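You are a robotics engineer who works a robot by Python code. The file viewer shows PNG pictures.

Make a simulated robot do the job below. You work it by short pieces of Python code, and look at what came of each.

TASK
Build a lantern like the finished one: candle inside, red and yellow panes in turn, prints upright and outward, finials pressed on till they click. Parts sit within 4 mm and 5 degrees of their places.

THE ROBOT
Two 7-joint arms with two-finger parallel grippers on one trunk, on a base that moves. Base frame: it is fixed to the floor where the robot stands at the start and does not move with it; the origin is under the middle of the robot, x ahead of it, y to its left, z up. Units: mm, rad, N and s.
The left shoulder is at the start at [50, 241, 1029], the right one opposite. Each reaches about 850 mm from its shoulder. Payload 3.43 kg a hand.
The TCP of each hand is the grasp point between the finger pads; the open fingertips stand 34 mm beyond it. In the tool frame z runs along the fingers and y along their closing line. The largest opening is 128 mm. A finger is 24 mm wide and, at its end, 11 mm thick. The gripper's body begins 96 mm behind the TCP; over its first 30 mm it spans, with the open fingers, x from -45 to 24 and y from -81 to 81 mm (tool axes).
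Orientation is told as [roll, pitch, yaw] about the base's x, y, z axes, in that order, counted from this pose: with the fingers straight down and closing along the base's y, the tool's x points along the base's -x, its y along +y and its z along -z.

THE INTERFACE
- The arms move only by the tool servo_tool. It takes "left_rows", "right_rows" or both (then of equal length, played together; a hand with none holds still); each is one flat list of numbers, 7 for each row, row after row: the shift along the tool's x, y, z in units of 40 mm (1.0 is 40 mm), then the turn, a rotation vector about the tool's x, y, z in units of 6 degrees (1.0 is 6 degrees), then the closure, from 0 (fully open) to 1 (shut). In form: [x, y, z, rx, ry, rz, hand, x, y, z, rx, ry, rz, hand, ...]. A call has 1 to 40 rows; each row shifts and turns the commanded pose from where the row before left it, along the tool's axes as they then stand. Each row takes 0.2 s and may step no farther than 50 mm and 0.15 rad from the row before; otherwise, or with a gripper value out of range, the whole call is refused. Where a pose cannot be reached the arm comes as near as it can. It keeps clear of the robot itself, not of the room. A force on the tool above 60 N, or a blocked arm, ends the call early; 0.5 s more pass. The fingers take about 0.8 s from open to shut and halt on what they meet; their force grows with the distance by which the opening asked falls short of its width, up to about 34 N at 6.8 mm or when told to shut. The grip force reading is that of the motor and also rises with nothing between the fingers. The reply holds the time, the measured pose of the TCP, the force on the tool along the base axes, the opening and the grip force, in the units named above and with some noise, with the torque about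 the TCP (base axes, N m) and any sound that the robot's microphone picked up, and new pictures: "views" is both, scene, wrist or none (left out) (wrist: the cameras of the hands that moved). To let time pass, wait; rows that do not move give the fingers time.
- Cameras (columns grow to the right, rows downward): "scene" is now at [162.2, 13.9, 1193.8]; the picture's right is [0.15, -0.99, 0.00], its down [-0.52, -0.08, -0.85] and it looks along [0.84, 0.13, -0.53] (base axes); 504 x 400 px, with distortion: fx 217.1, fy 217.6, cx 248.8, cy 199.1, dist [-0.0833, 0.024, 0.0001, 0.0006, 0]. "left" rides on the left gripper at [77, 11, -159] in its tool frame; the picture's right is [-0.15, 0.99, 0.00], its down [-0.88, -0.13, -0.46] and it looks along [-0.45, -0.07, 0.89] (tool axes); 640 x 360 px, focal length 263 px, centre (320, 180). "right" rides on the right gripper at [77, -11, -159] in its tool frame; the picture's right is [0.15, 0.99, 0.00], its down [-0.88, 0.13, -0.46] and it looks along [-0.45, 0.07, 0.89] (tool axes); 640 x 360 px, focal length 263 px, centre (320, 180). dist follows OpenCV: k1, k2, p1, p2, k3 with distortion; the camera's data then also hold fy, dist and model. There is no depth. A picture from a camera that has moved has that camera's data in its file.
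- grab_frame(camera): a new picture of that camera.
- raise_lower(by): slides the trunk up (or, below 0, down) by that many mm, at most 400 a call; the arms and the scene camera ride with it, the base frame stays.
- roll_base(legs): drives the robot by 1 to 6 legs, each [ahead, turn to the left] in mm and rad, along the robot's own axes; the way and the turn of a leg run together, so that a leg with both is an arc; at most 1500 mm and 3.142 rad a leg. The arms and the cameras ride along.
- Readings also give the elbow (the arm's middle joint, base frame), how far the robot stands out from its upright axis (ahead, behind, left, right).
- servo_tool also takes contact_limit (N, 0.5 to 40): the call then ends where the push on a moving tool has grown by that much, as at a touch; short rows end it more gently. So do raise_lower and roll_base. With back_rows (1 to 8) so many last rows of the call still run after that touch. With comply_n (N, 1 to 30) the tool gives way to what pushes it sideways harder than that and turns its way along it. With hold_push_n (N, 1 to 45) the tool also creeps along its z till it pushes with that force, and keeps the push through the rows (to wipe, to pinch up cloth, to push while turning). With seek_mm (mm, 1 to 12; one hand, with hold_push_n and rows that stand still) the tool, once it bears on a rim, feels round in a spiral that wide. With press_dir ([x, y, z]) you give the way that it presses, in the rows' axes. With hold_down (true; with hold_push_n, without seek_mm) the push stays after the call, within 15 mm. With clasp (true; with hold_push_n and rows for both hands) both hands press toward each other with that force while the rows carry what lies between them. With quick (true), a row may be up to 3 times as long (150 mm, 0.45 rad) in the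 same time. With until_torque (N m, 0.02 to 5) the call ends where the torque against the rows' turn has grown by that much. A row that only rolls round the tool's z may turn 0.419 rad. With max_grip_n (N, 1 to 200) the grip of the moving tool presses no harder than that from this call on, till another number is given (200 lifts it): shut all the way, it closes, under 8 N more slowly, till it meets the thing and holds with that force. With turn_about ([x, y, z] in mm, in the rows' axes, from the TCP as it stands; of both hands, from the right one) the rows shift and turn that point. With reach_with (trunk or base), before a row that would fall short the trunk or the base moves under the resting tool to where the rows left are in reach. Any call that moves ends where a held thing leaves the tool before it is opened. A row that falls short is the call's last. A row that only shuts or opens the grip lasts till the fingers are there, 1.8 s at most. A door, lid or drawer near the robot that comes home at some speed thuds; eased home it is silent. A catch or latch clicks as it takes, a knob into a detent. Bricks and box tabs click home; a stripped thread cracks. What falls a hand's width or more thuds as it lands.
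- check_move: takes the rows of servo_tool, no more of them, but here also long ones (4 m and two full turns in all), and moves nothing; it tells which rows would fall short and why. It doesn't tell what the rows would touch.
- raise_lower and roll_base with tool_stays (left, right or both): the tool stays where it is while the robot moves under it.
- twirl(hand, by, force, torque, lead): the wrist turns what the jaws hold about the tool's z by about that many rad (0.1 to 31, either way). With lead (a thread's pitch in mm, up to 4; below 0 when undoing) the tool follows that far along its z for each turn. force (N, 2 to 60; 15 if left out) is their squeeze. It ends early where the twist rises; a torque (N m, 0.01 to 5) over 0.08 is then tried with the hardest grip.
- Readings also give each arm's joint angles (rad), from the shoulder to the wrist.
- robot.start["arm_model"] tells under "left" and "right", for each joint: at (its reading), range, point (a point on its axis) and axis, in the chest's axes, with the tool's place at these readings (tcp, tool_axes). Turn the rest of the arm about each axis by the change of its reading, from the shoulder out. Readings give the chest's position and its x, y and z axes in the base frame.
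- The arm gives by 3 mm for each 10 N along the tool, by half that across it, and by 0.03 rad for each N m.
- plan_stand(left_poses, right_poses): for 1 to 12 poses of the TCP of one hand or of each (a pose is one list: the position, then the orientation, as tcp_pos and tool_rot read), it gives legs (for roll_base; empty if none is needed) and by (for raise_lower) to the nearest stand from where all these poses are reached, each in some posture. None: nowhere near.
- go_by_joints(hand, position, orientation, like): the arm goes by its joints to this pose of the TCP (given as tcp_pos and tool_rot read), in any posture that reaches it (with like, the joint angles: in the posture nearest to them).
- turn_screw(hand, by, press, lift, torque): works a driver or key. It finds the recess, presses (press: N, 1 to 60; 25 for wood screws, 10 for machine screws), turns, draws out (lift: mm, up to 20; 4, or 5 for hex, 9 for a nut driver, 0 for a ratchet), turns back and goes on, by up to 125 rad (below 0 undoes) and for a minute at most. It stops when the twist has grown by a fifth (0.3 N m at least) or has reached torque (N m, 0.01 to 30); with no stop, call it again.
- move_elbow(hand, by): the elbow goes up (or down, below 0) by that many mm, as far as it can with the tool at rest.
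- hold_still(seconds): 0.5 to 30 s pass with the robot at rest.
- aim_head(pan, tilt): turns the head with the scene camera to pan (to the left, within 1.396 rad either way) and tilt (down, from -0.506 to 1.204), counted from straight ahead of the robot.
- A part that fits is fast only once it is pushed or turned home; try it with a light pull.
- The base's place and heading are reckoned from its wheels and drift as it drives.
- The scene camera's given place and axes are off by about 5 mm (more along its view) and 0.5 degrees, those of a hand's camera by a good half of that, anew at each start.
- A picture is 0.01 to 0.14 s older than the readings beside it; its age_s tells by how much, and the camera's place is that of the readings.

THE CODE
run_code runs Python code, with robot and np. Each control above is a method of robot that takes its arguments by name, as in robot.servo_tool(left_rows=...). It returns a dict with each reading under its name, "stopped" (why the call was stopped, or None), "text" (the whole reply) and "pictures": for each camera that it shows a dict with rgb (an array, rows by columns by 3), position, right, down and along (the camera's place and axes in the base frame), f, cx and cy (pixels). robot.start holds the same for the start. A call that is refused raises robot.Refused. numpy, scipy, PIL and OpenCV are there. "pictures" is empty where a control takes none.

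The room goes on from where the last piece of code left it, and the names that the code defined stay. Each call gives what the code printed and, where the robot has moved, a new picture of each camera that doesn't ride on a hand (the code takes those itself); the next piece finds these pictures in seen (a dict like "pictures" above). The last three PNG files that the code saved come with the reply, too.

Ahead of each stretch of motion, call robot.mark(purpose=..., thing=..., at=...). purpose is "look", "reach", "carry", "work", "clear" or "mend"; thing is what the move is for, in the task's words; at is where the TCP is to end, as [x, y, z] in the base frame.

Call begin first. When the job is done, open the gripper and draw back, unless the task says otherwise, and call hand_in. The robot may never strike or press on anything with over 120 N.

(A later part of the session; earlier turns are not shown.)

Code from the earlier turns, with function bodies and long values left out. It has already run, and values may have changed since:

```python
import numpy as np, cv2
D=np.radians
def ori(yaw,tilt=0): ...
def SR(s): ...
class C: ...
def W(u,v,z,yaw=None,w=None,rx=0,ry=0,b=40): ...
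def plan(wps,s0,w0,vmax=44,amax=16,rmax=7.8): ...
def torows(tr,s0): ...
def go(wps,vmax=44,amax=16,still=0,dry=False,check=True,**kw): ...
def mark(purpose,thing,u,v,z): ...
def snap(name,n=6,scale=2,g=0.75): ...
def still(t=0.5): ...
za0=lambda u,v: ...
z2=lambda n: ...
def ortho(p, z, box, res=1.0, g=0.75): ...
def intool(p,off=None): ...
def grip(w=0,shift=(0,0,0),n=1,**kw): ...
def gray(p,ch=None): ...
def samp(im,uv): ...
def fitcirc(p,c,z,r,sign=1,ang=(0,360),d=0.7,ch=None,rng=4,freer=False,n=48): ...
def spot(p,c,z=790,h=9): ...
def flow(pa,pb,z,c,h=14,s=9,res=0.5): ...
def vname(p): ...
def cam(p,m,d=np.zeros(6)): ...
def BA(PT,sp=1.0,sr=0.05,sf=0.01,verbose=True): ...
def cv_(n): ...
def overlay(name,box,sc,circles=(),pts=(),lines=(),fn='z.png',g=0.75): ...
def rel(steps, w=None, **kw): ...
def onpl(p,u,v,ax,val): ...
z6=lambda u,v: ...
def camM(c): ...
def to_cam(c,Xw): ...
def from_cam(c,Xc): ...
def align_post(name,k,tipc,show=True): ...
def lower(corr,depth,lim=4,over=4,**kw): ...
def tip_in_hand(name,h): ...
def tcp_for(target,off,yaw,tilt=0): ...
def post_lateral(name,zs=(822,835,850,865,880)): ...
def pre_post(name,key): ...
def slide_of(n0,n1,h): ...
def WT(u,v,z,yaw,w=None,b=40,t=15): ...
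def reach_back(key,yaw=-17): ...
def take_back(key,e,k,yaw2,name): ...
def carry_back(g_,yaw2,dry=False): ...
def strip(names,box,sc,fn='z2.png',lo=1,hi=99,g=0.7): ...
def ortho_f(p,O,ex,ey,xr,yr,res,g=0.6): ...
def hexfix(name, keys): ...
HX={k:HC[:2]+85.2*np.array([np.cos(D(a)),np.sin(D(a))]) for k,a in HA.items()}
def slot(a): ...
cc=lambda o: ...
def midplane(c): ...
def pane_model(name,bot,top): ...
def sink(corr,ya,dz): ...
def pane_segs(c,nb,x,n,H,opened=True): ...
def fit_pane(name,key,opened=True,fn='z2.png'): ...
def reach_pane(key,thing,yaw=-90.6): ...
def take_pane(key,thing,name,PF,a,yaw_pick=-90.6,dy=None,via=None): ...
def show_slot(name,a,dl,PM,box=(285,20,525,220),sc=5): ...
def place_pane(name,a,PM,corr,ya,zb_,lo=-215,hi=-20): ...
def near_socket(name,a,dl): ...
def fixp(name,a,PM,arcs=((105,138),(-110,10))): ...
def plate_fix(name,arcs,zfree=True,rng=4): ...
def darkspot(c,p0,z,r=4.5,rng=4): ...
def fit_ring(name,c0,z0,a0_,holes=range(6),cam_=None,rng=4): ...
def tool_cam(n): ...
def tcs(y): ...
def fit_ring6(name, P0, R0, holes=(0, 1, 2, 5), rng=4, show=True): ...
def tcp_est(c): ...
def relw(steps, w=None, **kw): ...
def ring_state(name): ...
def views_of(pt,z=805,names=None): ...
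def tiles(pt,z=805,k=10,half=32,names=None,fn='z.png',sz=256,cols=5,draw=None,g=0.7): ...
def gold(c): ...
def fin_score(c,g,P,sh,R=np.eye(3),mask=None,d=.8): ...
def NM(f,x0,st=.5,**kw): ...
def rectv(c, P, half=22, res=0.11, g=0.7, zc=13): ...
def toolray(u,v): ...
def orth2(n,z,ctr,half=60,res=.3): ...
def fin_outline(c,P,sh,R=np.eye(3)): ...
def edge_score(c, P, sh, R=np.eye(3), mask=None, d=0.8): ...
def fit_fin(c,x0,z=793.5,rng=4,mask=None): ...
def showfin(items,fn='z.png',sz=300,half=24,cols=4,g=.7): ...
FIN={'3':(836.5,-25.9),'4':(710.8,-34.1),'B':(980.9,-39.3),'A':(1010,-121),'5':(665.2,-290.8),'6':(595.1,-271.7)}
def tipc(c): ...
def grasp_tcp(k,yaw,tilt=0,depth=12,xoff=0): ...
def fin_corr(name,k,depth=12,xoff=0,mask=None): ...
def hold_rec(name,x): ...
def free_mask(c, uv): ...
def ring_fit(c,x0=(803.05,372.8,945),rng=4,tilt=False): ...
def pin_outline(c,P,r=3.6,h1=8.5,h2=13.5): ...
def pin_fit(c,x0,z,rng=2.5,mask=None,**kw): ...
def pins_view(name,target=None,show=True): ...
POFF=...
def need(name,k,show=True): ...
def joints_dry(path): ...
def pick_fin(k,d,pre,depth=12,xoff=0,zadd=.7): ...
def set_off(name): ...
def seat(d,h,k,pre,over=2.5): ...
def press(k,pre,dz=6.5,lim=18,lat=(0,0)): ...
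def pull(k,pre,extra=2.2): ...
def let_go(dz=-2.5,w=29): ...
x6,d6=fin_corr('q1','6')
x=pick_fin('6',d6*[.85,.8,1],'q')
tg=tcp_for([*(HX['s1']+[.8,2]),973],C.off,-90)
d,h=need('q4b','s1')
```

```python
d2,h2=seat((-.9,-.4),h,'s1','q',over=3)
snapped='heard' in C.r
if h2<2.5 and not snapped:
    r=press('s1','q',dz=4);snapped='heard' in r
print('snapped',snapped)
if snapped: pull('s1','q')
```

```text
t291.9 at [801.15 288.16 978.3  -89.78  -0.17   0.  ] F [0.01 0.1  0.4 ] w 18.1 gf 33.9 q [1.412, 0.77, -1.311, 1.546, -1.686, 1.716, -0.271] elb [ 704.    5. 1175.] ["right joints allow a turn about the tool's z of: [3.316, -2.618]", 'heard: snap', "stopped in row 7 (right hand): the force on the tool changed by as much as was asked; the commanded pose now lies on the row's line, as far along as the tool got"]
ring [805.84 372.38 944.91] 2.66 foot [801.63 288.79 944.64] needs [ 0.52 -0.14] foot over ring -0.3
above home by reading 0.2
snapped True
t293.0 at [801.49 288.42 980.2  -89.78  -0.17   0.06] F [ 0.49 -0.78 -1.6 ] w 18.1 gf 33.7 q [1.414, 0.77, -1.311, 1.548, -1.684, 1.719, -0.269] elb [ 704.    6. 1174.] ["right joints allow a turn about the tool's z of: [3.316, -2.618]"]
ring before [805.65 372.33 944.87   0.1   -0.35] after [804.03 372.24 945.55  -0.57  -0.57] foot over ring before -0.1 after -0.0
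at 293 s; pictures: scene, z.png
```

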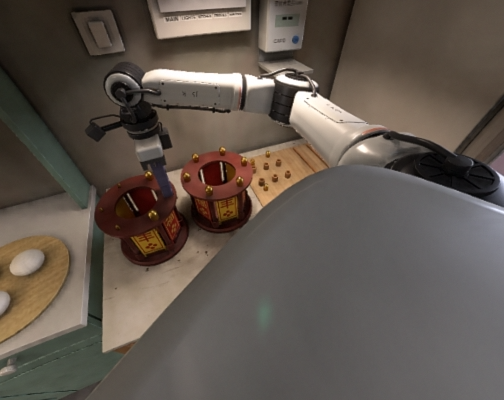

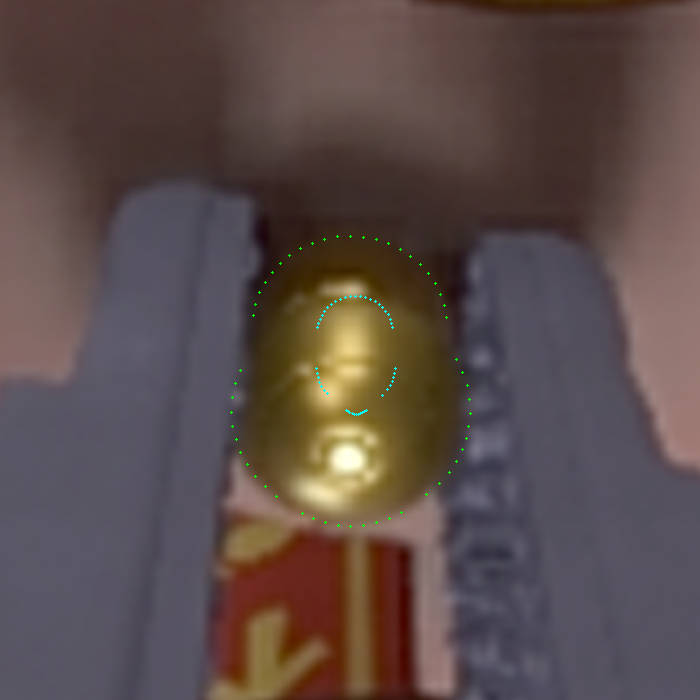

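```python
def boxpts(x,y,z,st=4):
    g=np.stack(np.meshgrid(*[np.linspace(a,b,max(2,int((b-a)/st)+1)) for a,b in (x,y,z)],indexing='ij'),-1).reshape(-1,3);return g
def hand_pts(w):
    f=[boxpts((-9.7,14.3),(s*w/2-1.2,s*(w/2+11)-1.2) if s>0 else (s*(w/2+11)-1.2,s*w/2-1.2),(0,25),2) for s in(1,-1)]
    f+=[boxpts((-9.7,14.3),(s*w/2,s*(w/2+22)) if s>0 else (s*(w/2+22),s*w/2),(-96,0),3) for s in(1,-1)]
    return dict(fing=np.vstack(f),body=boxpts((-45,26),(-66,66),(-175,-96)),cam=boxpts((55,100),(-37,13),(-185,-140)),wrist=boxpts((-50,50),(-55,55),(-290,-175),8))
def dcyl(P,c,r,z0,z1):
    a=np.hypot(P[:,0]-c[0],P[:,1]-c[1])-r;b=np.maximum(z0-P[:,2],P[:,2]-z1)
    return np.where((a<0)&(b<0),np.maximum(a,b),np.hypot(np.maximum(a,0),np.maximum(b,0))).min()
def dbox(P,lo,hi): return np.linalg.norm(np.maximum(0,np.maximum(np.array(lo)-P,P-np.array(hi))),axis=1).min()
LF=np.array([823,143.5]);HOLD=[(u,v) for u in (867.5,942) for v in (-24,-79,-134)]
def clear(s,w=29,mine=False):
    R=SR(s);o={}
    for k,p in HP(w).items():
        P=p@R.T+s[:3]
        o[k+'-lantern']=min([dcyl(P,LF,103,790,946)]+[dcyl(P,LF+85.2*np.array([np.cos(D(a)),np.sin(D(a))]),10,945,974) for a in range(-89,271,60)])
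        if k=='fing': o['holder']=min(dcyl(P,h_,11,790,819) for h_ in HOLD);o['board']=P[:,2].min()-793.5
        else: o[k+'-ledge']=dbox(P,(951,-230,1100),(1100,-90,1400))
    return o
from functools import lru_cache
HP=lru_cache(None)(hand_pts)
for yaw in (-10,-18,-25):
  for t in (-15,-20,-25):
    for xo in (-3,):
        g=grasp_tcp('3',yaw,t,depth=10,xoff=xo);s=np.r_[g,yaw,0,-t]
        cs=[clear(s+[0,0,dz,0,0,0]) for dz in (0,15,30,60)]
        print(yaw,t,xo,g.round(1),{k:round(min(c[k] for c in cs),1) for k in cs[0] if min(c[k] for c in cs)<60})
```

```text
-10 -15 -3 [845.5 -26.3 824.8] {'fing-lantern': np.float64(29.3), 'holder': np.float64(3.6), 'board': np.float64(4.7), 'body-lantern': np.float64(7.0), 'cam-lantern': np.float64(56.9), 'wrist-lantern': np.float64(44.9), 'wrist-ledge': np.float64(0.0)}
-10 -20 -3 [846.6 -26.5 824. ] {'fing-lantern': np.float64(29.7), 'holder': np.float64(2.8), 'board': np.float64(3.7), 'body-lantern': np.float64(11.9), 'cam-lantern': np.float64(57.8), 'wrist-lantern': np.float64(55.1), 'wrist-ledge': np.float64(0.0)}
-10 -25 -3 [847.6 -26.6 823.1] {'fing-lantern': np.float64(30.2), 'holder': np.float64(1.7), 'board': np.float64(2.8), 'body-lantern': np.float64(17.3), 'cam-lantern': np.float64(59.7), 'wrist-ledge': np.float64(0.0)}
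-18 -15 -3 [845.4 -27.5 824.8] {'fing-lantern': np.float64(30.6), 'holder': np.float64(1.1), 'board': np.float64(4.7), 'body-lantern': np.float64(13.2), 'cam-lantern': np.float64(52.8), 'wrist-lantern': np.float64(50.1), 'wrist-ledge': np.float64(0.0)}
-18 -20 -3 [846.4 -27.9 824. ] {'fing-lantern': np.float64(31.3), 'holder': np.float64(-0.1), 'board': np.float64(3.7), 'body-lantern': np.float64(19.6), 'cam-lantern': np.float64(54.3), 'wrist-ledge': np.float64(0.0)}
-18 -25 -3 [847.3 -28.2 823.1] {'fing-lantern': np.float64(32.0), 'holder': np.float64(-0.6), 'board': np.float64(2.8), 'body-lantern': np.float64(26.4), 'cam-lantern': np.float64(57.4), 'wrist-ledge': np.float64(0.0)}
-25 -15 -3 [845.1 -28.6 824.8] {'fing-lantern': np.float64(32.5), 'holder': np.float64(-0.7), 'board': np.float64(4.7), 'body-lantern': np.float64(19.7), 'cam-lantern': np.float64(48.1), 'wrist-lantern': np.float64(55.3), 'wrist-ledge': np.float64(0.0)}
-25 -20 -3 [846.1 -29.  824. ] {'fing-lantern': np.float64(33.3), 'holder': np.float64(-1.4), 'board': np.float64(3.7), 'body-lantern': np.float64(27.2), 'cam-lantern': np.float64(50.5), 'wrist-ledge': np.float64(0.0)}
-25 -25 -3 [847.  -29.5 823.1] {'fing-lantern': np.float64(34.2), 'holder': np.float64(-1.9), 'board': np.float64(2.8), 'body-lantern': np.float64(34.9), 'cam-lantern': np.float64(55.8), 'wrist-ledge': np.float64(0.0)}
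at 293 s; pictures: none, as the robot has not moved
```

```python
res=[]
for yaw in list(range(-220,-130,8))+list(range(-40,9,8)):
  for t in (-25,-20,-15,-10,0,15,25):
    for xo in (-3,0,3):
        g=grasp_tcp('3',yaw,t,depth=10,xoff=xo);s=np.r_[g,yaw,0,-t]
        cs=[clear(s+[0,0,dz,0,0,0],28) for dz in (0,15,50)]
        m={k:round(float(min(c[k] for c in cs)),1) for k in cs[0]}
        sc=min(m['holder']/5,min(m['body-lantern'],m['cam-lantern'],m['wrist-lantern'])/14,min(m['wrist-ledge'],m['cam-ledge'])/25)
        res.append((sc,yaw,t,xo,{k:v for k,v in m.items() if v<50}))
res.sort(key=lambda r:-r[0])
for r_ in res[:14]: print(round(r_[0],2),r_[1:])
print()
for r_ in [r_ for r_ in res if r_[1]>-60][:4]: print(round(r_[0],2),r_[1:])
```

```text
1.28 (-156, -20, -3, {'fing-lantern': 33.2, 'holder': 6.4, 'board': 3.7, 'body-lantern': 18.4, 'cam-lantern': 37.5})
1.18 (-156, -25, -3, {'fing-lantern': 33.8, 'holder': 5.9, 'board': 2.8, 'body-lantern': 24.5, 'cam-lantern': 40.0})
1.14 (-164, -25, -3, {'fing-lantern': 32.5, 'holder': 8.2, 'board': 2.8, 'body-lantern': 16.0, 'cam-lantern': 40.5})
1.04 (-164, -25, 0, {'fing-lantern': 31.9, 'holder': 5.8, 'board': 4.1, 'body-lantern': 14.6, 'cam-lantern': 40.5})
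1.0 (-148, -15, -3, {'fing-lantern': 34.3, 'holder': 5.0, 'board': 4.7, 'body-lantern': 19.3, 'cam-lantern': 32.8, 'wrist-lantern': 49.4})
0.9 (-156, -15, -3, {'fing-lantern': 32.7, 'holder': 7.0, 'board': 4.7, 'body-lantern': 12.6, 'cam-lantern': 36.3, 'wrist-lantern': 44.8})
0.89 (-148, -10, -3, {'fing-lantern': 33.5, 'holder': 5.7, 'board': 5.8, 'body-lantern': 12.5, 'cam-lantern': 32.0, 'wrist-lantern': 40.2})
0.86 (-148, -20, -3, {'fing-lantern': 35.1, 'holder': 4.3, 'board': 3.7, 'body-lantern': 26.4, 'cam-lantern': 34.9})
0.81 (-164, -20, -3, {'fing-lantern': 32.2, 'holder': 8.7, 'board': 3.7, 'body-lantern': 11.3, 'cam-lantern': 39.0, 'wrist-lantern': 47.9})
0.8 (-32, -10, 3, {'fing-lantern': 30.3, 'holder': 4.0, 'board': 6.8, 'body-lantern': 13.9, 'cam-lantern': 41.1, 'wrist-lantern': 44.3, 'wrist-ledge': 29.6})
0.79 (-156, -15, 0, {'fing-lantern': 31.6, 'holder': 4.2, 'board': 5.4, 'body-lantern': 11.0, 'cam-lantern': 36.3, 'wrist-lantern': 44.0})
0.76 (-148, -25, -3, {'fing-lantern': 35.9, 'holder': 3.8, 'board': 2.8, 'body-lantern': 33.8, 'cam-lantern': 38.8})
0.72 (-164, -20, 0, {'fing-lantern': 31.6, 'holder': 6.1, 'board': 4.7, 'body-lantern': 10.1, 'cam-lantern': 39.0, 'wrist-lantern': 47.1})
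0.72 (-156, -20, 0, {'fing-lantern': 32.2, 'holder': 3.6, 'board': 4.7, 'body-lantern': 16.7, 'cam-lantern': 37.5})

0.8 (-32, -10, 3, {'fing-lantern': 30.3, 'holder': 4.0, 'board': 6.8, 'body-lantern': 13.9, 'cam-lantern': 41.1, 'wrist-lantern': 44.3, 'wrist-ledge': 29.6})
0.64 (-24, -10, 0, {'fing-lantern': 30.2, 'holder': 3.2, 'board': 6.3, 'body-lantern': 9.6, 'cam-lantern': 47.6, 'wrist-lantern': 41.5, 'wrist-ledge': 26.3})
0.54 (-24, -10, 3, {'fing-lantern': 28.6, 'holder': 6.1, 'board': 6.8, 'body-lantern': 7.6, 'cam-lantern': 47.6, 'wrist-lantern': 40.4, 'wrist-ledge': 29.2})
0.43 (-16, -10, -3, {'fing-lantern': 30.1, 'holder': 2.3, 'board': 5.8, 'body-lantern': 6.0, 'wrist-lantern': 39.3, 'wrist-ledge': 20.4})
at 293 s; pictures: none, as the robot has not moved
```

```python
def path_clear(path,s0=None,w=29):
    tr=plan(path,C.s if s0 is None else s0,C.w);tr=np.vstack([tr,(tr[1:]+tr[:-1])/2]);cs=[clear(t[:6],w) for t in tr]
    print({k:round(float(min(c[k] for c in cs)),1) for k in cs[0] if min(c[k] for c in cs)<80})
g3=grasp_tcp('3',-156,-20,depth=9.5,xoff=-3);print(g3)
P3=[W(C.s[0],C.s[1],1040,-90,29),WT(815,-10,1040,-150,29,b=60,t=-19),WT(g3[0]-6,g3[1]-8,930,-156,29,b=40,t=-20),WT(g3[0],g3[1],g3[2]+30,-156,29,t=-20)]
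joints_dry(P3+[WT(*g3,-156,t=-20)]);path_clear(P3+[WT(*g3,-156,t=-20)])
for k,pin in (('B','s4'),('A','s3')):
  for yaw in (-165,-180):
    for t in (-20,-25,-30):
        g=grasp_tcp(k,yaw,t,depth=8.5);s=np.r_[g,yaw,0,-t];cs=[clear(s+[0,0,dz,0,0,0]) for dz in (0,30)]
        tg=tcp_for([*HX[pin],945],ori(yaw,t).T@(np.array([*FIN[k],793.5])-g),yaw,t)
        out=[]
        for tgt in (g,tg):
            tr=plan([WT(*tgt,yaw,t=t)],C.s,C.w);out.append(robot.check_move(right_rows=torows(tr,C.s)[:280])['text'][:60])
        print(k,yaw,t,g.round(1),{k:round(float(min(c[k] for c in cs)),1) for k in cs[0] if min(c[k] for c in cs)<60},out)
```

```text
[827.69 -31.14 824.47]
16 every row is in reach
{'fing-lantern': 30.7, 'holder': 6.7, 'board': 4.2, 'body-lantern': 18.5, 'cam-lantern': 37.6, 'wrist-lantern': 54.5}
B -165 -20 [973.8 -42.5 826.4] {'holder': 6.9, 'board': 6.1, 'body-lantern': 49.8, 'cam-ledge': 55.7, 'wrist-ledge': 0.0} ['every row is in reach', 'every row is in reach']
B -165 -25 [972.6 -42.8 825.7] {'holder': 5.6, 'board': 5.5, 'body-lantern': 49.6, 'cam-ledge': 51.2, 'wrist-ledge': 19.3} ['every row is in reach', 'every row is in reach']
B -165 -30 [971.5 -43.1 824.9] {'holder': 4.3, 'board': 4.9, 'body-lantern': 49.6, 'cam-ledge': 47.9, 'wrist-ledge': 40.4} ['every row is in reach', 'every row is in reach']
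B -180 -20 [973.2 -40.5 826.4] {'holder': 11.8, 'board': 6.1, 'body-lantern': 28.5, 'cam-ledge': 50.9, 'wrist-lantern': 43.2, 'wrist-ledge': 13.1} ['every row is in reach', 'every row is in reach']
B -180 -25 [972.  -40.5 825.7] {'holder': 10.4, 'board': 5.5, 'body-lantern': 22.4, 'cam-ledge': 50.1, 'wrist-lantern': 34.0, 'wrist-ledge': 34.3} ['every row is in reach', 'every row is in reach']
B -180 -30 [970.8 -40.5 824.9] {'holder': 8.7, 'board': 4.9, 'body-lantern': 17.7, 'cam-ledge': 50.5, 'wrist-lantern': 27.7, 'wrist-ledge': 55.4} ['every row is in reach', 'every row is in reach']
A -165 -20 [1002.9 -124.2  826.4] {'holder': 33.1, 'board': 6.1, 'cam-ledge': 35.5, 'wrist-ledge': 0.0} ['every row is in reach', 'every row is in reach']
A -165 -25 [1001.7 -124.5  825.7] {'holder': 31.3, 'board': 5.5, 'cam-ledge': 34.4, 'wrist-ledge': 0.0} ['every row is in reach', 'every row is in reach']
A -165 -30 [1000.6 -124.8  824.9] {'holder': 29.3, 'board': 4.9, 'cam-ledge': 34.9, 'wrist-ledge': 15.3} ['every row is in reach', 'every row is in reach']
A -180 -20 [1002.3 -122.2  826.4] {'holder': 39.2, 'board': 6.1, 'cam-ledge': 35.5, 'wrist-ledge': 0.0} ['every row is in reach', 'every row is in reach']
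A -180 -25 [1001.1 -122.2  825.7] {'holder': 36.8, 'board': 5.5, 'cam-ledge': 34.4, 'wrist-ledge': 8.1} ['every row is in reach', 'every row is in reach']
A -180 -30 [ 999.9 -122.2  824.9] {'holder': 33.9, 'board': 4.9, 'cam-ledge': 34.9, 'wrist-ledge': 30.5} ['every row is in reach', 'every row is in reach']
at 293 s; pictures: scene
```

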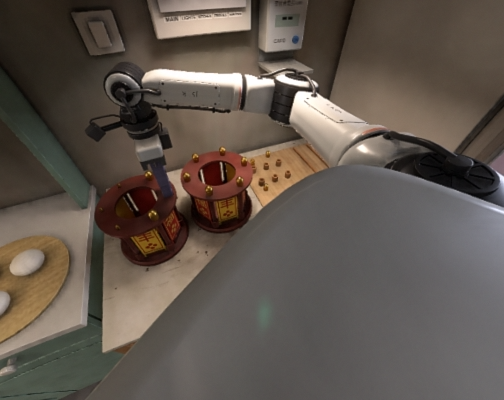

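```python
mark('clear','finial',C.s[0],C.s[1],1040)
let_go(-2.7)
snap('q9',scale=0);print(ring_fit(cv_('q9'),tilt=True))
mark('reach','finial',*g3)
P3[0]=W(C.s[0],C.s[1],1040,-90,29);P3[-1]=WT(g3[0],g3[1]-1,g3[2]+32,-156,29,t=-20)
go(P3,still=1)
snap('r1');x3,d3=fin_corr('r1','3',9.5,-3);print({k:round(float(v),1) for k,v in clear(np.r_[tcp_est(cv_('r1'))+d3,C.s[3:]]).items()})
```

```text
t293.9 at [800.29 288.49 977.   -89.9   -0.17   0.  ] F [-0.23 -0.17  0.1 ] w 28.9 gf 0.1 q [1.41, 0.768, -1.312, 1.545, -1.688, 1.714, -0.271] elb [ 702.    6. 1173.] ["right joints allow a turn about the tool's z of: [3.316, -2.618]"]
(array([805.16, 372.21, 946.13,   0.21,  -0.23]), np.float64(2.6760173365994833))
t297.3 at [ 829.4   -31.73  855.   -155.79    0.46   20.  ] F [ 0.47 -0.27 -0.4 ] w 28.9 gf 0.0 q [1.073, 1.724, -1.56, 1.862, -1.789, 0.759, 0.372] elb [ 542. -221. 1217.] ["right joints allow a turn about the tool's z of: [2.618, -3.316]"]
finial [836.05 -28.08] 0.192 move [ -1.22  -0.42 -30.49]
{'fing-lantern': 34.1, 'holder': 8.7, 'board': 4.0, 'body-lantern': 19.6, 'body-ledge': 165.7, 'cam-lantern': 37.1, 'cam-ledge': 128.8, 'wrist-lantern': 55.4, 'wrist-ledge': 138.6}
at 297 s; pictures: scene, r.png, z.png
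```

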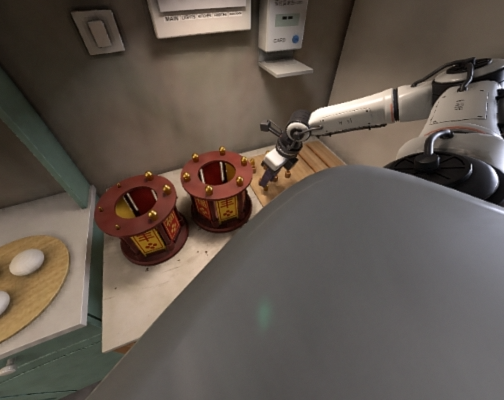

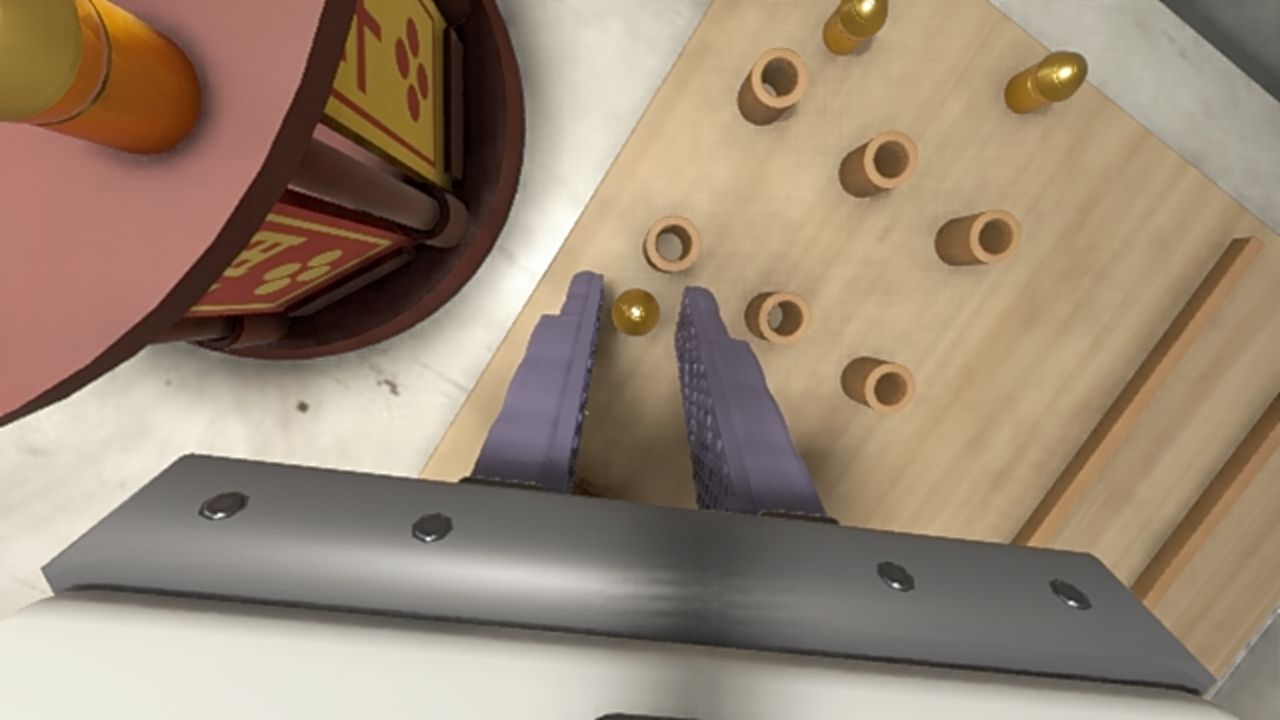

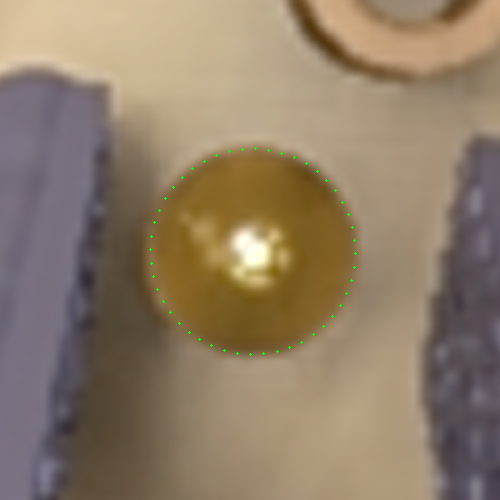

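```python
FIN['3']=tuple(x3)
x=pick_fin('3',d3+[.2,.3,0],'r',depth=9.5,xoff=-3,zadd=1.0)
```

```text
t299.1 at [ 827.78  -31.08  825.2  -155.67    0.23   20.05] F [-0.25  0.34  0.3 ] w 28.9 gf 0.1 q [1.03, 1.677, -1.602, 1.82, -1.833, 0.679, 0.408] elb [ 550. -214. 1213.] ["right joints allow a turn about the tool's z of: [2.618, -3.316]"]
finial [836.78 -26.98] 0.201 move [-0.77 -0.35 -1.04]
off the middle by -0.0
t300.0 at [ 827.78  -31.08  825.1  -155.67    0.23   20.05] F [-0.48  0.17 -0.8 ] w 18.3 gf 34.2 q [1.03, 1.677, -1.602, 1.82, -1.833, 0.679, 0.408] elb [ 550. -214. 1213.] ["right joints allow a turn about the tool's z of: [2.618, -3.316]"]
before [836.78 -26.98] after [836.89 -27.02] 0.201
foot in tool axes [-1.46 -0.07 33.1 ]
at 300 s; pictures: scene, z.png
```

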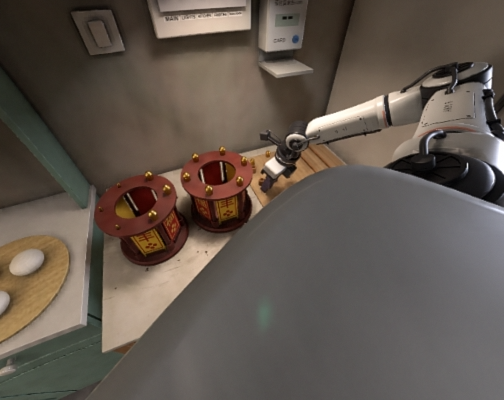

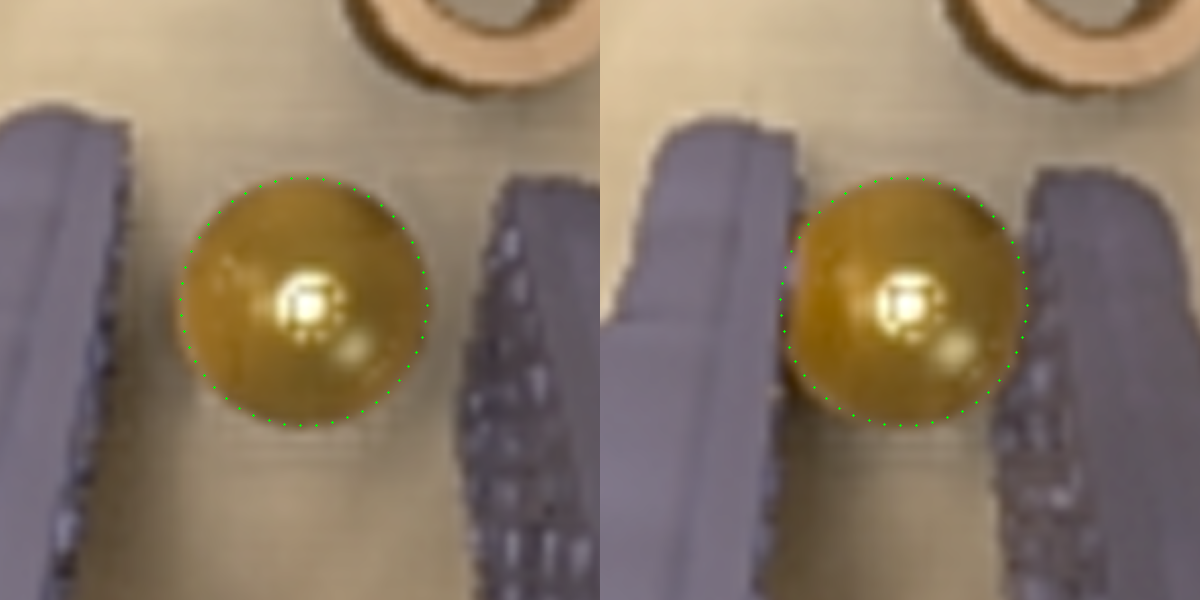

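```python
set_off('r3')
tg=tcp_for([*(HX['s5']+[1,0]),972],C.off,-155.7,-20);print(tg)
mark('carry','finial',tg[0],tg[1],tg[2]-27)
pth=[WT(C.s[0]-4,C.s[1]-5,930,-155.7,b=40,t=-20),WT(805,-15,1042,-155.7,b=60,t=-20),WT(tg[0]+2,tg[1]-10,1042,-155.7,b=35,t=-20),WT(*tg,-155.7,t=-20)]
path_clear(pth,w=19)
go(pth,still=1)
snap('r4');d,h=need('r4','s5')
```

```text
off [-1.49  0.05 33.42]
[ 723.02  414.27 1003.91]
{'fing-lantern': 37.8, 'holder': 7.4, 'board': 19.7, 'body-lantern': 19.3, 'cam-lantern': 44.0, 'wrist-lantern': 65.4}
t304.1 at [ 725.84  413.14 1007.6  -156.02   -0.29   20.23] F [-0.   -0.71  0.6 ] w 17.6 gf 34.1 q [1.417, 0.501, -1.307, 1.803, -2.011, 1.709, 1.342] elb [ 706.   89. 1165.] ["right joints allow a turn about the tool's z of: [1.745, -4.363]"]
ring [802.74 371.76 946.46] 2.83 foot [732.27 417.19 974.33] needs [-1.91 -0.48] foot over ring 27.9
at 304 s; pictures: scene, r.png, z.png
```

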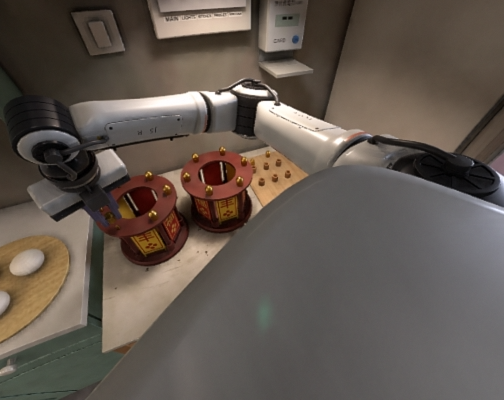

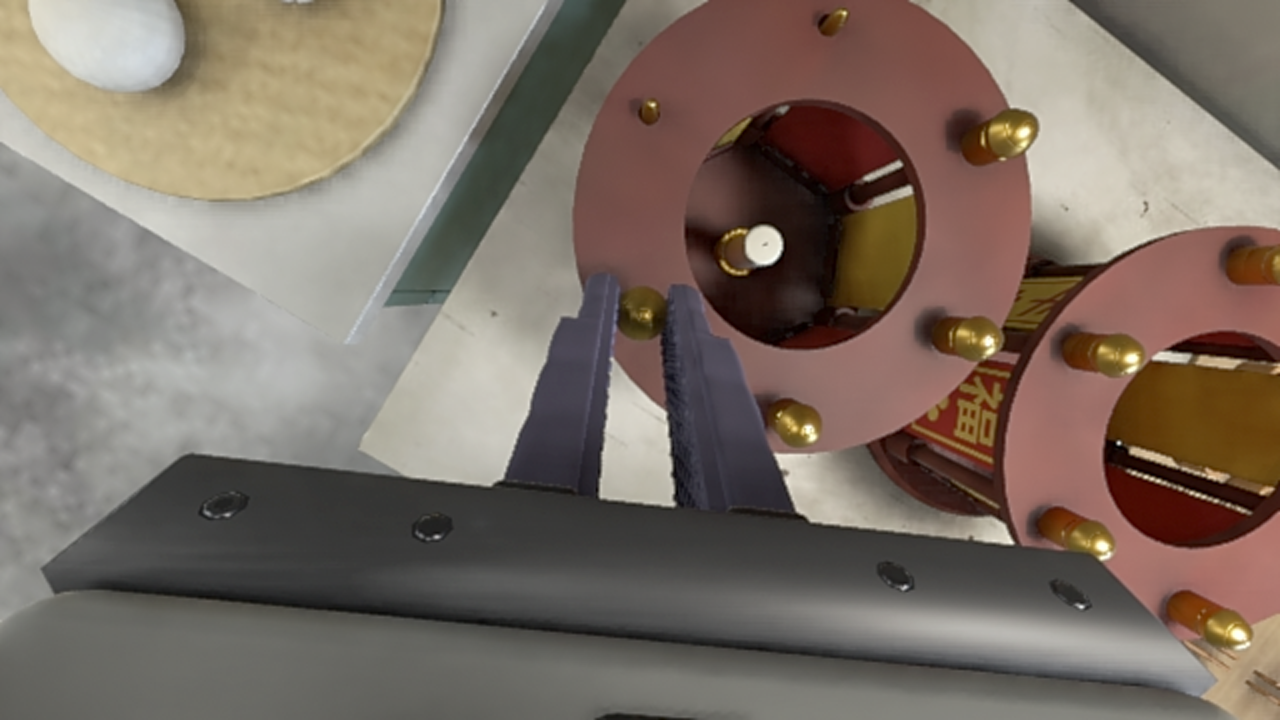

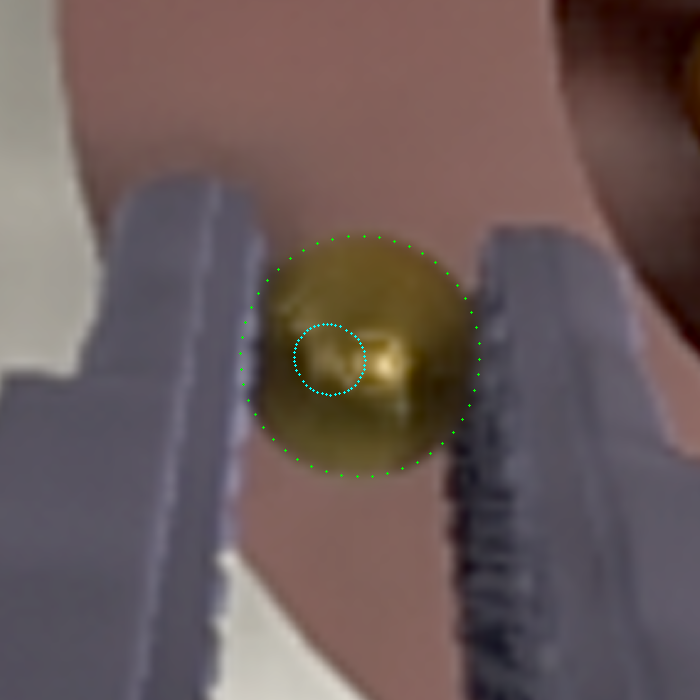

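```python
def pin_offs(name,ks):
    c=cv_(name);x,q=ring_fit(c);dl=x[:2]-[803.05,372.8];o={}
    for k in ks:
        p=HX[k]+dl;y,q=pin_fit(c,p,x[2],r=3.3,h1=7.5,h2=14.5);o[k]=(y-p).round(2)
    return o
for n,ks in (('o4',['s5','s3','s1','s2']),('o10',['s5','s3','s2']),('o7',['s5','s3']),('p4',['s3','s1']),('p9',['s3','s1']),('r4',['s3','s4']),('n8',['s5','s4','s3','s2','s0'])): print(n,pin_offs(n,ks))
c=cv_('r4');x,q=ring_fit(c);dl=x[:2]-[803.05,372.8];it=[]
for k in ('s0','s1','s2'):
    y,q=fit_fin(c,HX[k]+dl,x[2],rng=2);print(k,y-HX[k]-dl,q);it.append((c,[*y,x[2]]))
showfin(it,sz=400)
```

```text
o4 {'s5': array([ 0.07, -1.95]), 's3': array([-1.97, -0.48]), 's1': array([-0.22,  1.34]), 's2': array([-1.57,  0.78])}
o10 {'s5': array([-0.47, -0.24]), 's3': array([-2.  , -0.64]), 's2': array([-1.48,  0.88])}
o7 {'s5': array([ 0.03, -1.96]), 's3': array([-2.07, -1.36])}
p4 {'s3': array([-1.85, -0.52]), 's1': array([-0.52,  1.7 ])}
p9 {'s3': array([-1.57, -0.7 ]), 's1': array([-0.13,  1.81])}
r4 {'s3': array([-2.26, -0.42]), 's4': array([-1.32, -1.08])}
n8 {'s5': array([0.06, 0.61]), 's4': array([-1.4 , -1.32]), 's3': array([-2.16, -0.31]), 's2': array([-1.73,  1.29]), 's0': array([0.23, 1.33])}
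s0 [-0.07 -0.14] 0.19627502785498524
s1 [-0.54  2.  ] 0.1524197176594668
s2 [-1.28  0.47] 0.18048583964506767
at 304 s; pictures: z.png
```

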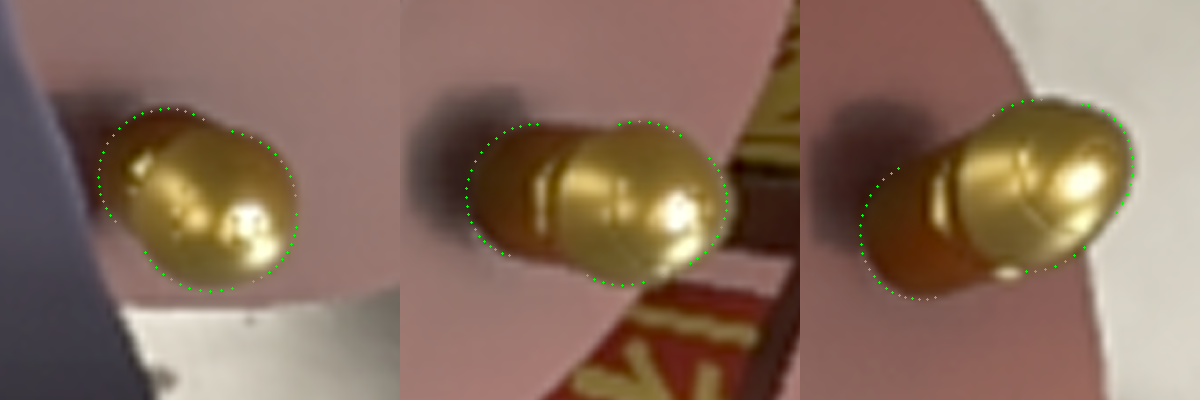

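```python
POFF.update(s5=np.array([0,-.6]),s4=np.array([-1.2,-1.1]),s3=np.array([-1.7,-.6]))
d,h=need('r4','s5',show=False)
d2,h2=seat(d*.9,h,'s5','r',over=3)
snapped='heard' in C.r
if h2<2.5 and not snapped:
    r=press('s5','r',dz=4);snapped='heard' in r
print('snapped',snapped)
if snapped: pull('s5','r')
```

```text
ring [802.74 371.76 946.46] 2.83 foot [732.27 417.19 974.33] needs [-1.41 -0.48] foot over ring 27.9
t306.3 at [ 723.77  412.13  977.4  -156.02   -0.17   20.34] F [-0.27  0.24  3.  ] w 17.6 gf 33.8 q [1.367, 0.51, -1.342, 1.813, -2.065, 1.665, 1.354] elb [ 700.   87. 1155.] ["right joints allow a turn about the tool's z of: [1.92, -4.363]", 'heard: snap']
ring [803.86 371.33 946.46] 2.83 foot [731.92 415.99 945.26] needs [0.07 0.28] foot over ring -1.2
above home by reading -2.3
snapped True
t307.3 at [ 724.8   411.58  979.5  -155.9    -0.17   20.11] F [ 0.05 -0.31 -1.4 ] w 17.6 gf 34.3 q [1.37, 0.508, -1.339, 1.81, -2.058, 1.669, 1.353] elb [ 703.   87. 1156.] ["right joints allow a turn about the tool's z of: [1.92, -4.363]"]
ring before [804.06 371.57 946.19  -0.76   0.37] after [803.93 372.44 945.9   -0.27   0.74] foot over ring before -0.8 after -0.9
at 307 s; pictures: scene, z.png
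```

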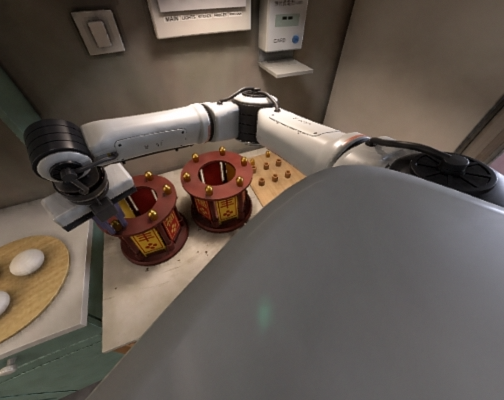

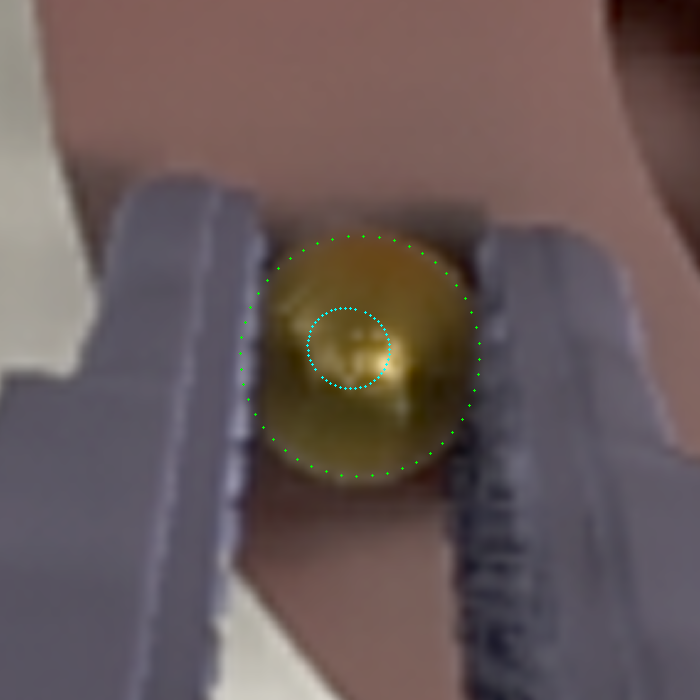

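```python
_clear=clear
def clear(s,w=29):
    o=_clear(s,w);R=SR(s)
    P=np.vstack([HP(w)[k] for k in('cam','wrist','body')])@R.T+s[:3]
    o['fuse']=dbox(P,(1020,-90,1200),(1100,320,1500));o['wall']=1095-P[:,0].max()
    return o
FIN['B']=tuple((np.array(FIN['B'])*2+fit_fin(cv_('o1'),FIN['B'])[0])/3);print(FIN['B'],fit_fin(cv_('o1'),FIN['A'])[0],fit_fin(cv_('r1'),FIN['A'])[0])
gB=grasp_tcp('B',-173,-29,depth=8.5);print(gB)
PB=[WT(C.s[0],C.s[1],1042,-156,29,t=-20),WT(915,-20,1040,-173,29,b=60,t=-29),WT(gB[0]-8,gB[1],915,-173,29,b=50,t=-29),WT(gB[0],gB[1],gB[2]+32,-173,29,t=-29)]
joints_dry(PB+[WT(*gB,-173,t=-29)]);path_clear(PB+[WT(*gB,-173,t=-29)])
```

```text
(np.float64(983.032328748703), np.float64(-38.94750075340271)) [1012.16 -121.11] [1008.93 -123.84]
[973.39 -41.34 825.05]
19 every row is in reach
{'fing-lantern': 40.2, 'holder': 9.0, 'board': 5.0, 'body-lantern': 33.1, 'body-ledge': 34.7, 'cam-ledge': 34.2, 'wrist-lantern': 44.5, 'wrist-ledge': 25.7, 'fuse': 75.4}
at 307 s; pictures: scene
```

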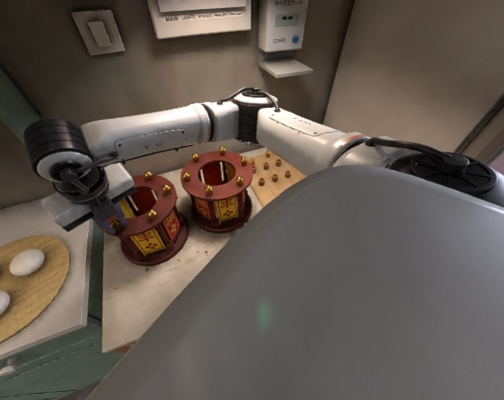

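```python
FIN['B']=(981.8,-39.2);gB=grasp_tcp('B',-173,-30,depth=8.5)
PB=[WT(C.s[0],C.s[1],1042,-156,29,t=-20),WT(895,-20,1040,-173,29,b=60,t=-30),WT(gB[0]-22,gB[1],905,-173,29,b=50,t=-30),WT(gB[0],gB[1],gB[2]+32,-173,29,t=-30)]
path_clear(PB+[WT(*gB,-173,t=-30)])
mark('clear','finial',C.s[0],C.s[1],1042)
let_go(-2.7)
snap('r9',scale=0);print(ring_fit(cv_('r9'),tilt=True))
mark('reach','finial',*gB)
PB[0]=WT(C.s[0],C.s[1],1042,-156,29,t=-20)
go(PB,still=1)
snap('t1');xB,dB=fin_corr('t1','B',8.5);print({k:round(float(v),1) for k,v in clear(np.r_[tcp_est(cv_('t1'))+dB,C.s[3:]]).items()})
```

```text
{'fing-lantern': 41.1, 'holder': 7.6, 'board': 4.9, 'body-lantern': 32.9, 'body-ledge': 54.4, 'cam-ledge': 35.8, 'wrist-lantern': 44.3, 'wrist-ledge': 42.5}
t308.4 at [ 724.    411.59  977.   -155.9    -0.17   20.11] F [-0.33 -0.15  0.3 ] w 29.1 gf 0.1 q [1.367, 0.508, -1.34, 1.81, -2.061, 1.665, 1.353] elb [ 707.   87. 1152.] ["right joints allow a turn about the tool's z of: [1.92, -4.363]"]
(array([803.32, 372.58, 944.99,  -0.81,   0.3 ]), np.float64(3.0231855924125135))
t312.4 at [ 973.13  -42.09  856.1  -172.86    0.11   29.85] F [-0.61 -0.01  0.1 ] w 29.1 gf 0.0 q [1.086, 1.433, -1.484, 1.401, -1.866, 0.709, 0.571] elb [ 605. -172. 1174.] ["right joints allow a turn about the tool's z of: [2.443, -3.491]"]
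finial [981.6  -40.79] 0.137 move [  0.86  -1.59 -31.21]
{'fing-lantern': 76.4, 'holder': 6.7, 'board': 4.8, 'body-lantern': 33.6, 'body-ledge': 116.0, 'cam-lantern': 95.5, 'cam-ledge': 73.4, 'wrist-lantern': 45.1, 'wrist-ledge': 63.3, 'fuse': 173.1, 'wall': 105.5}
at 312 s; pictures: scene, r.png, z.png
```

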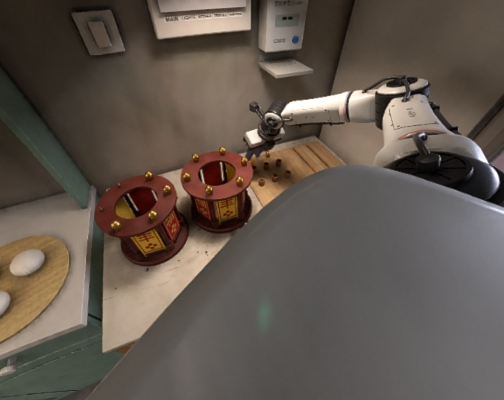

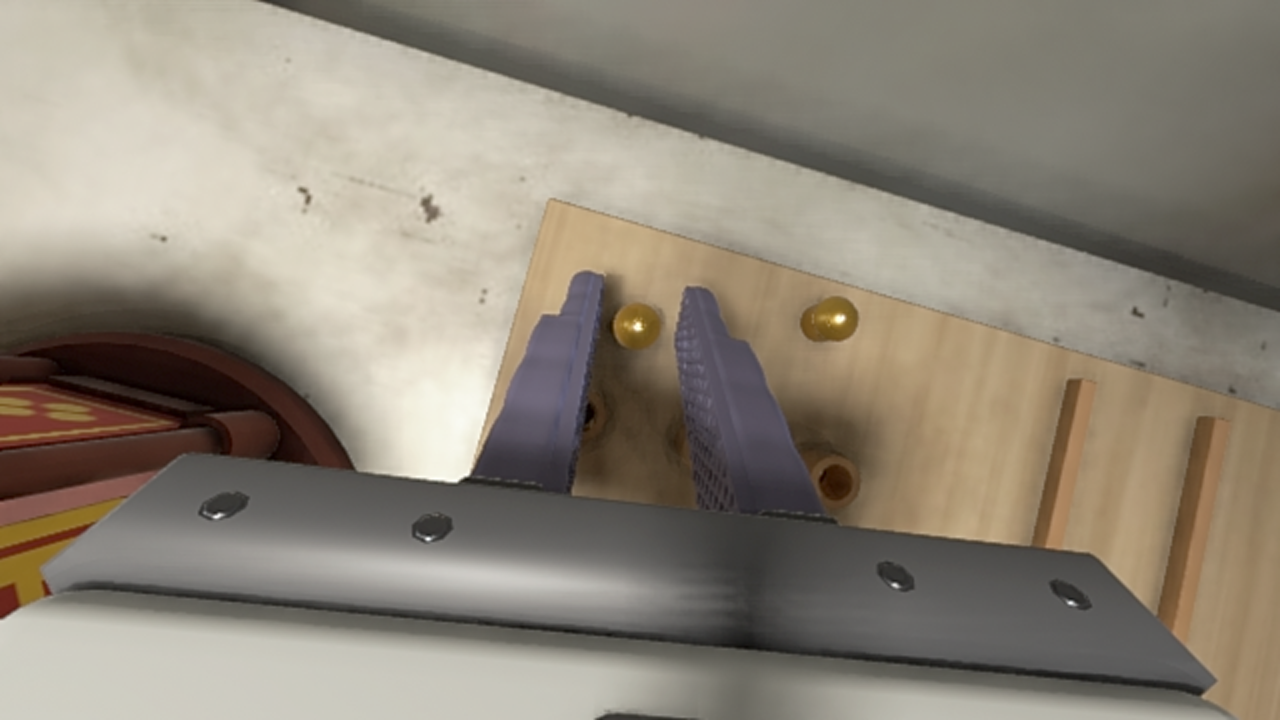

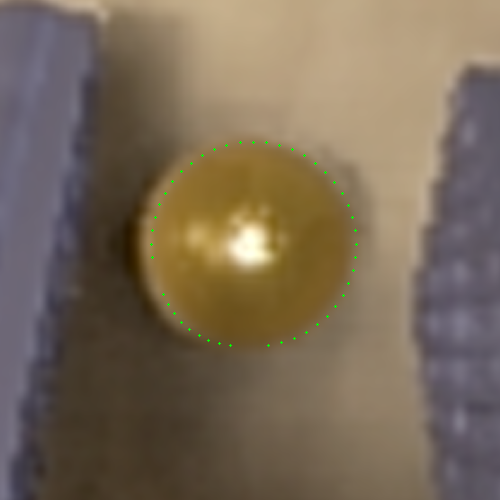

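```python
def edge_score(c,P,sh,R=np.eye(3),mask=None,d=.8):
    p,n,w=fin_outline(c,P,sh,R)
    if mask is not None: w=w*mask(p,n)
    if 'G' not in c: c['G']=gold(c)
    if 'S' not in c: c['S']=np.sqrt(c['rgb'].astype(float)+2)
    i,o=p-d*n,p+d*n
    mag=np.sqrt(sum((samp(c['S'][:,:,k],i)-samp(c['S'][:,:,k],o))**2 for k in range(3)))**.7
    return (w*(samp(c['G'],i)-samp(c['G'],o)+.08*mag)).sum()/(w.sum()+1e-6)
it=[]
for n,x0 in (('t1',xB),('t1',FIN['A']),('o1',FIN['4']),('o2',FIN['4']),('q3',FIN['6']),('r3',FIN['3'])):
    c=cv_(n);x,q=fit_fin(c,x0,rng=3);print(n,x,q);it.append((c,[*x,793.5]))
showfin(it,sz=400,cols=3,half=18)
```

```text
t1 [981.44 -40.27] 0.27702660038855775
t1 [1006.54 -122.43] 0.39404879049069724
o1 [710.6  -33.56] 0.25873104044672357
o2 [710.3  -34.25] 0.23472378860225548
q3 [ 595.19 -271.29] 0.2680665070084795
r3 [836.86 -27.  ] 0.36230321624768785
at 312 s; pictures: z.png
```

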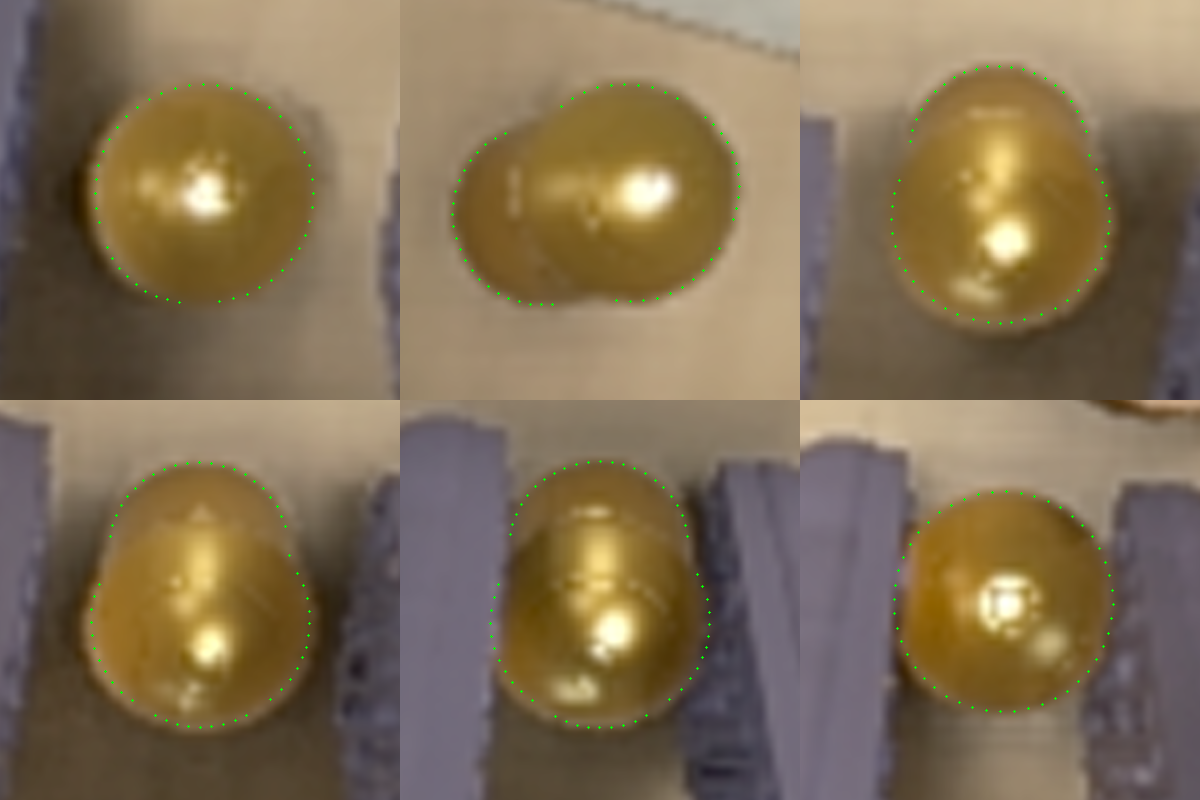

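```python
sh=np.array([8.7,9.9,18.5,7.5,24,28.5])
FIN['B']=(981.4,-40.2);FIN['A']=(1007.5,-121.8)
xB,dB=fin_corr('t1','B',8.5)
x=pick_fin('B',dB,'t',depth=8.5,zadd=.3)
```

```text
finial [981.24 -39.87] 0.272 move [  0.5   -0.67 -31.21]
t314.1 at [ 973.78  -41.78  825.9  -172.86    0.11   29.97] F [ 0.3  -0.04  0.3 ] w 29.1 gf 0.1 q [1.03, 1.389, -1.504, 1.346, -1.876, 0.63, 0.586] elb [ 614. -165. 1168.] ["right joints allow a turn about the tool's z of: [2.443, -3.491]"]
finial [982.15 -40.04] 0.294 move [ 0.45  0.18 -0.35]
off the middle by -0.1
t315.1 at [ 973.56  -41.24  825.   -172.86    0.11   29.97] F [-0.24  0.44  0.6 ] w 18.0 gf 34.0 q [1.031, 1.388, -1.503, 1.344, -1.878, 0.632, 0.588] elb [ 612. -167. 1167.] ["right joints allow a turn about the tool's z of: [2.443, -3.491]"]
before [982.15 -40.04] after [981.72 -40.29] 0.279
foot in tool axes [-8.62  0.01 31.39]
at 315 s; pictures: scene, z.png
```

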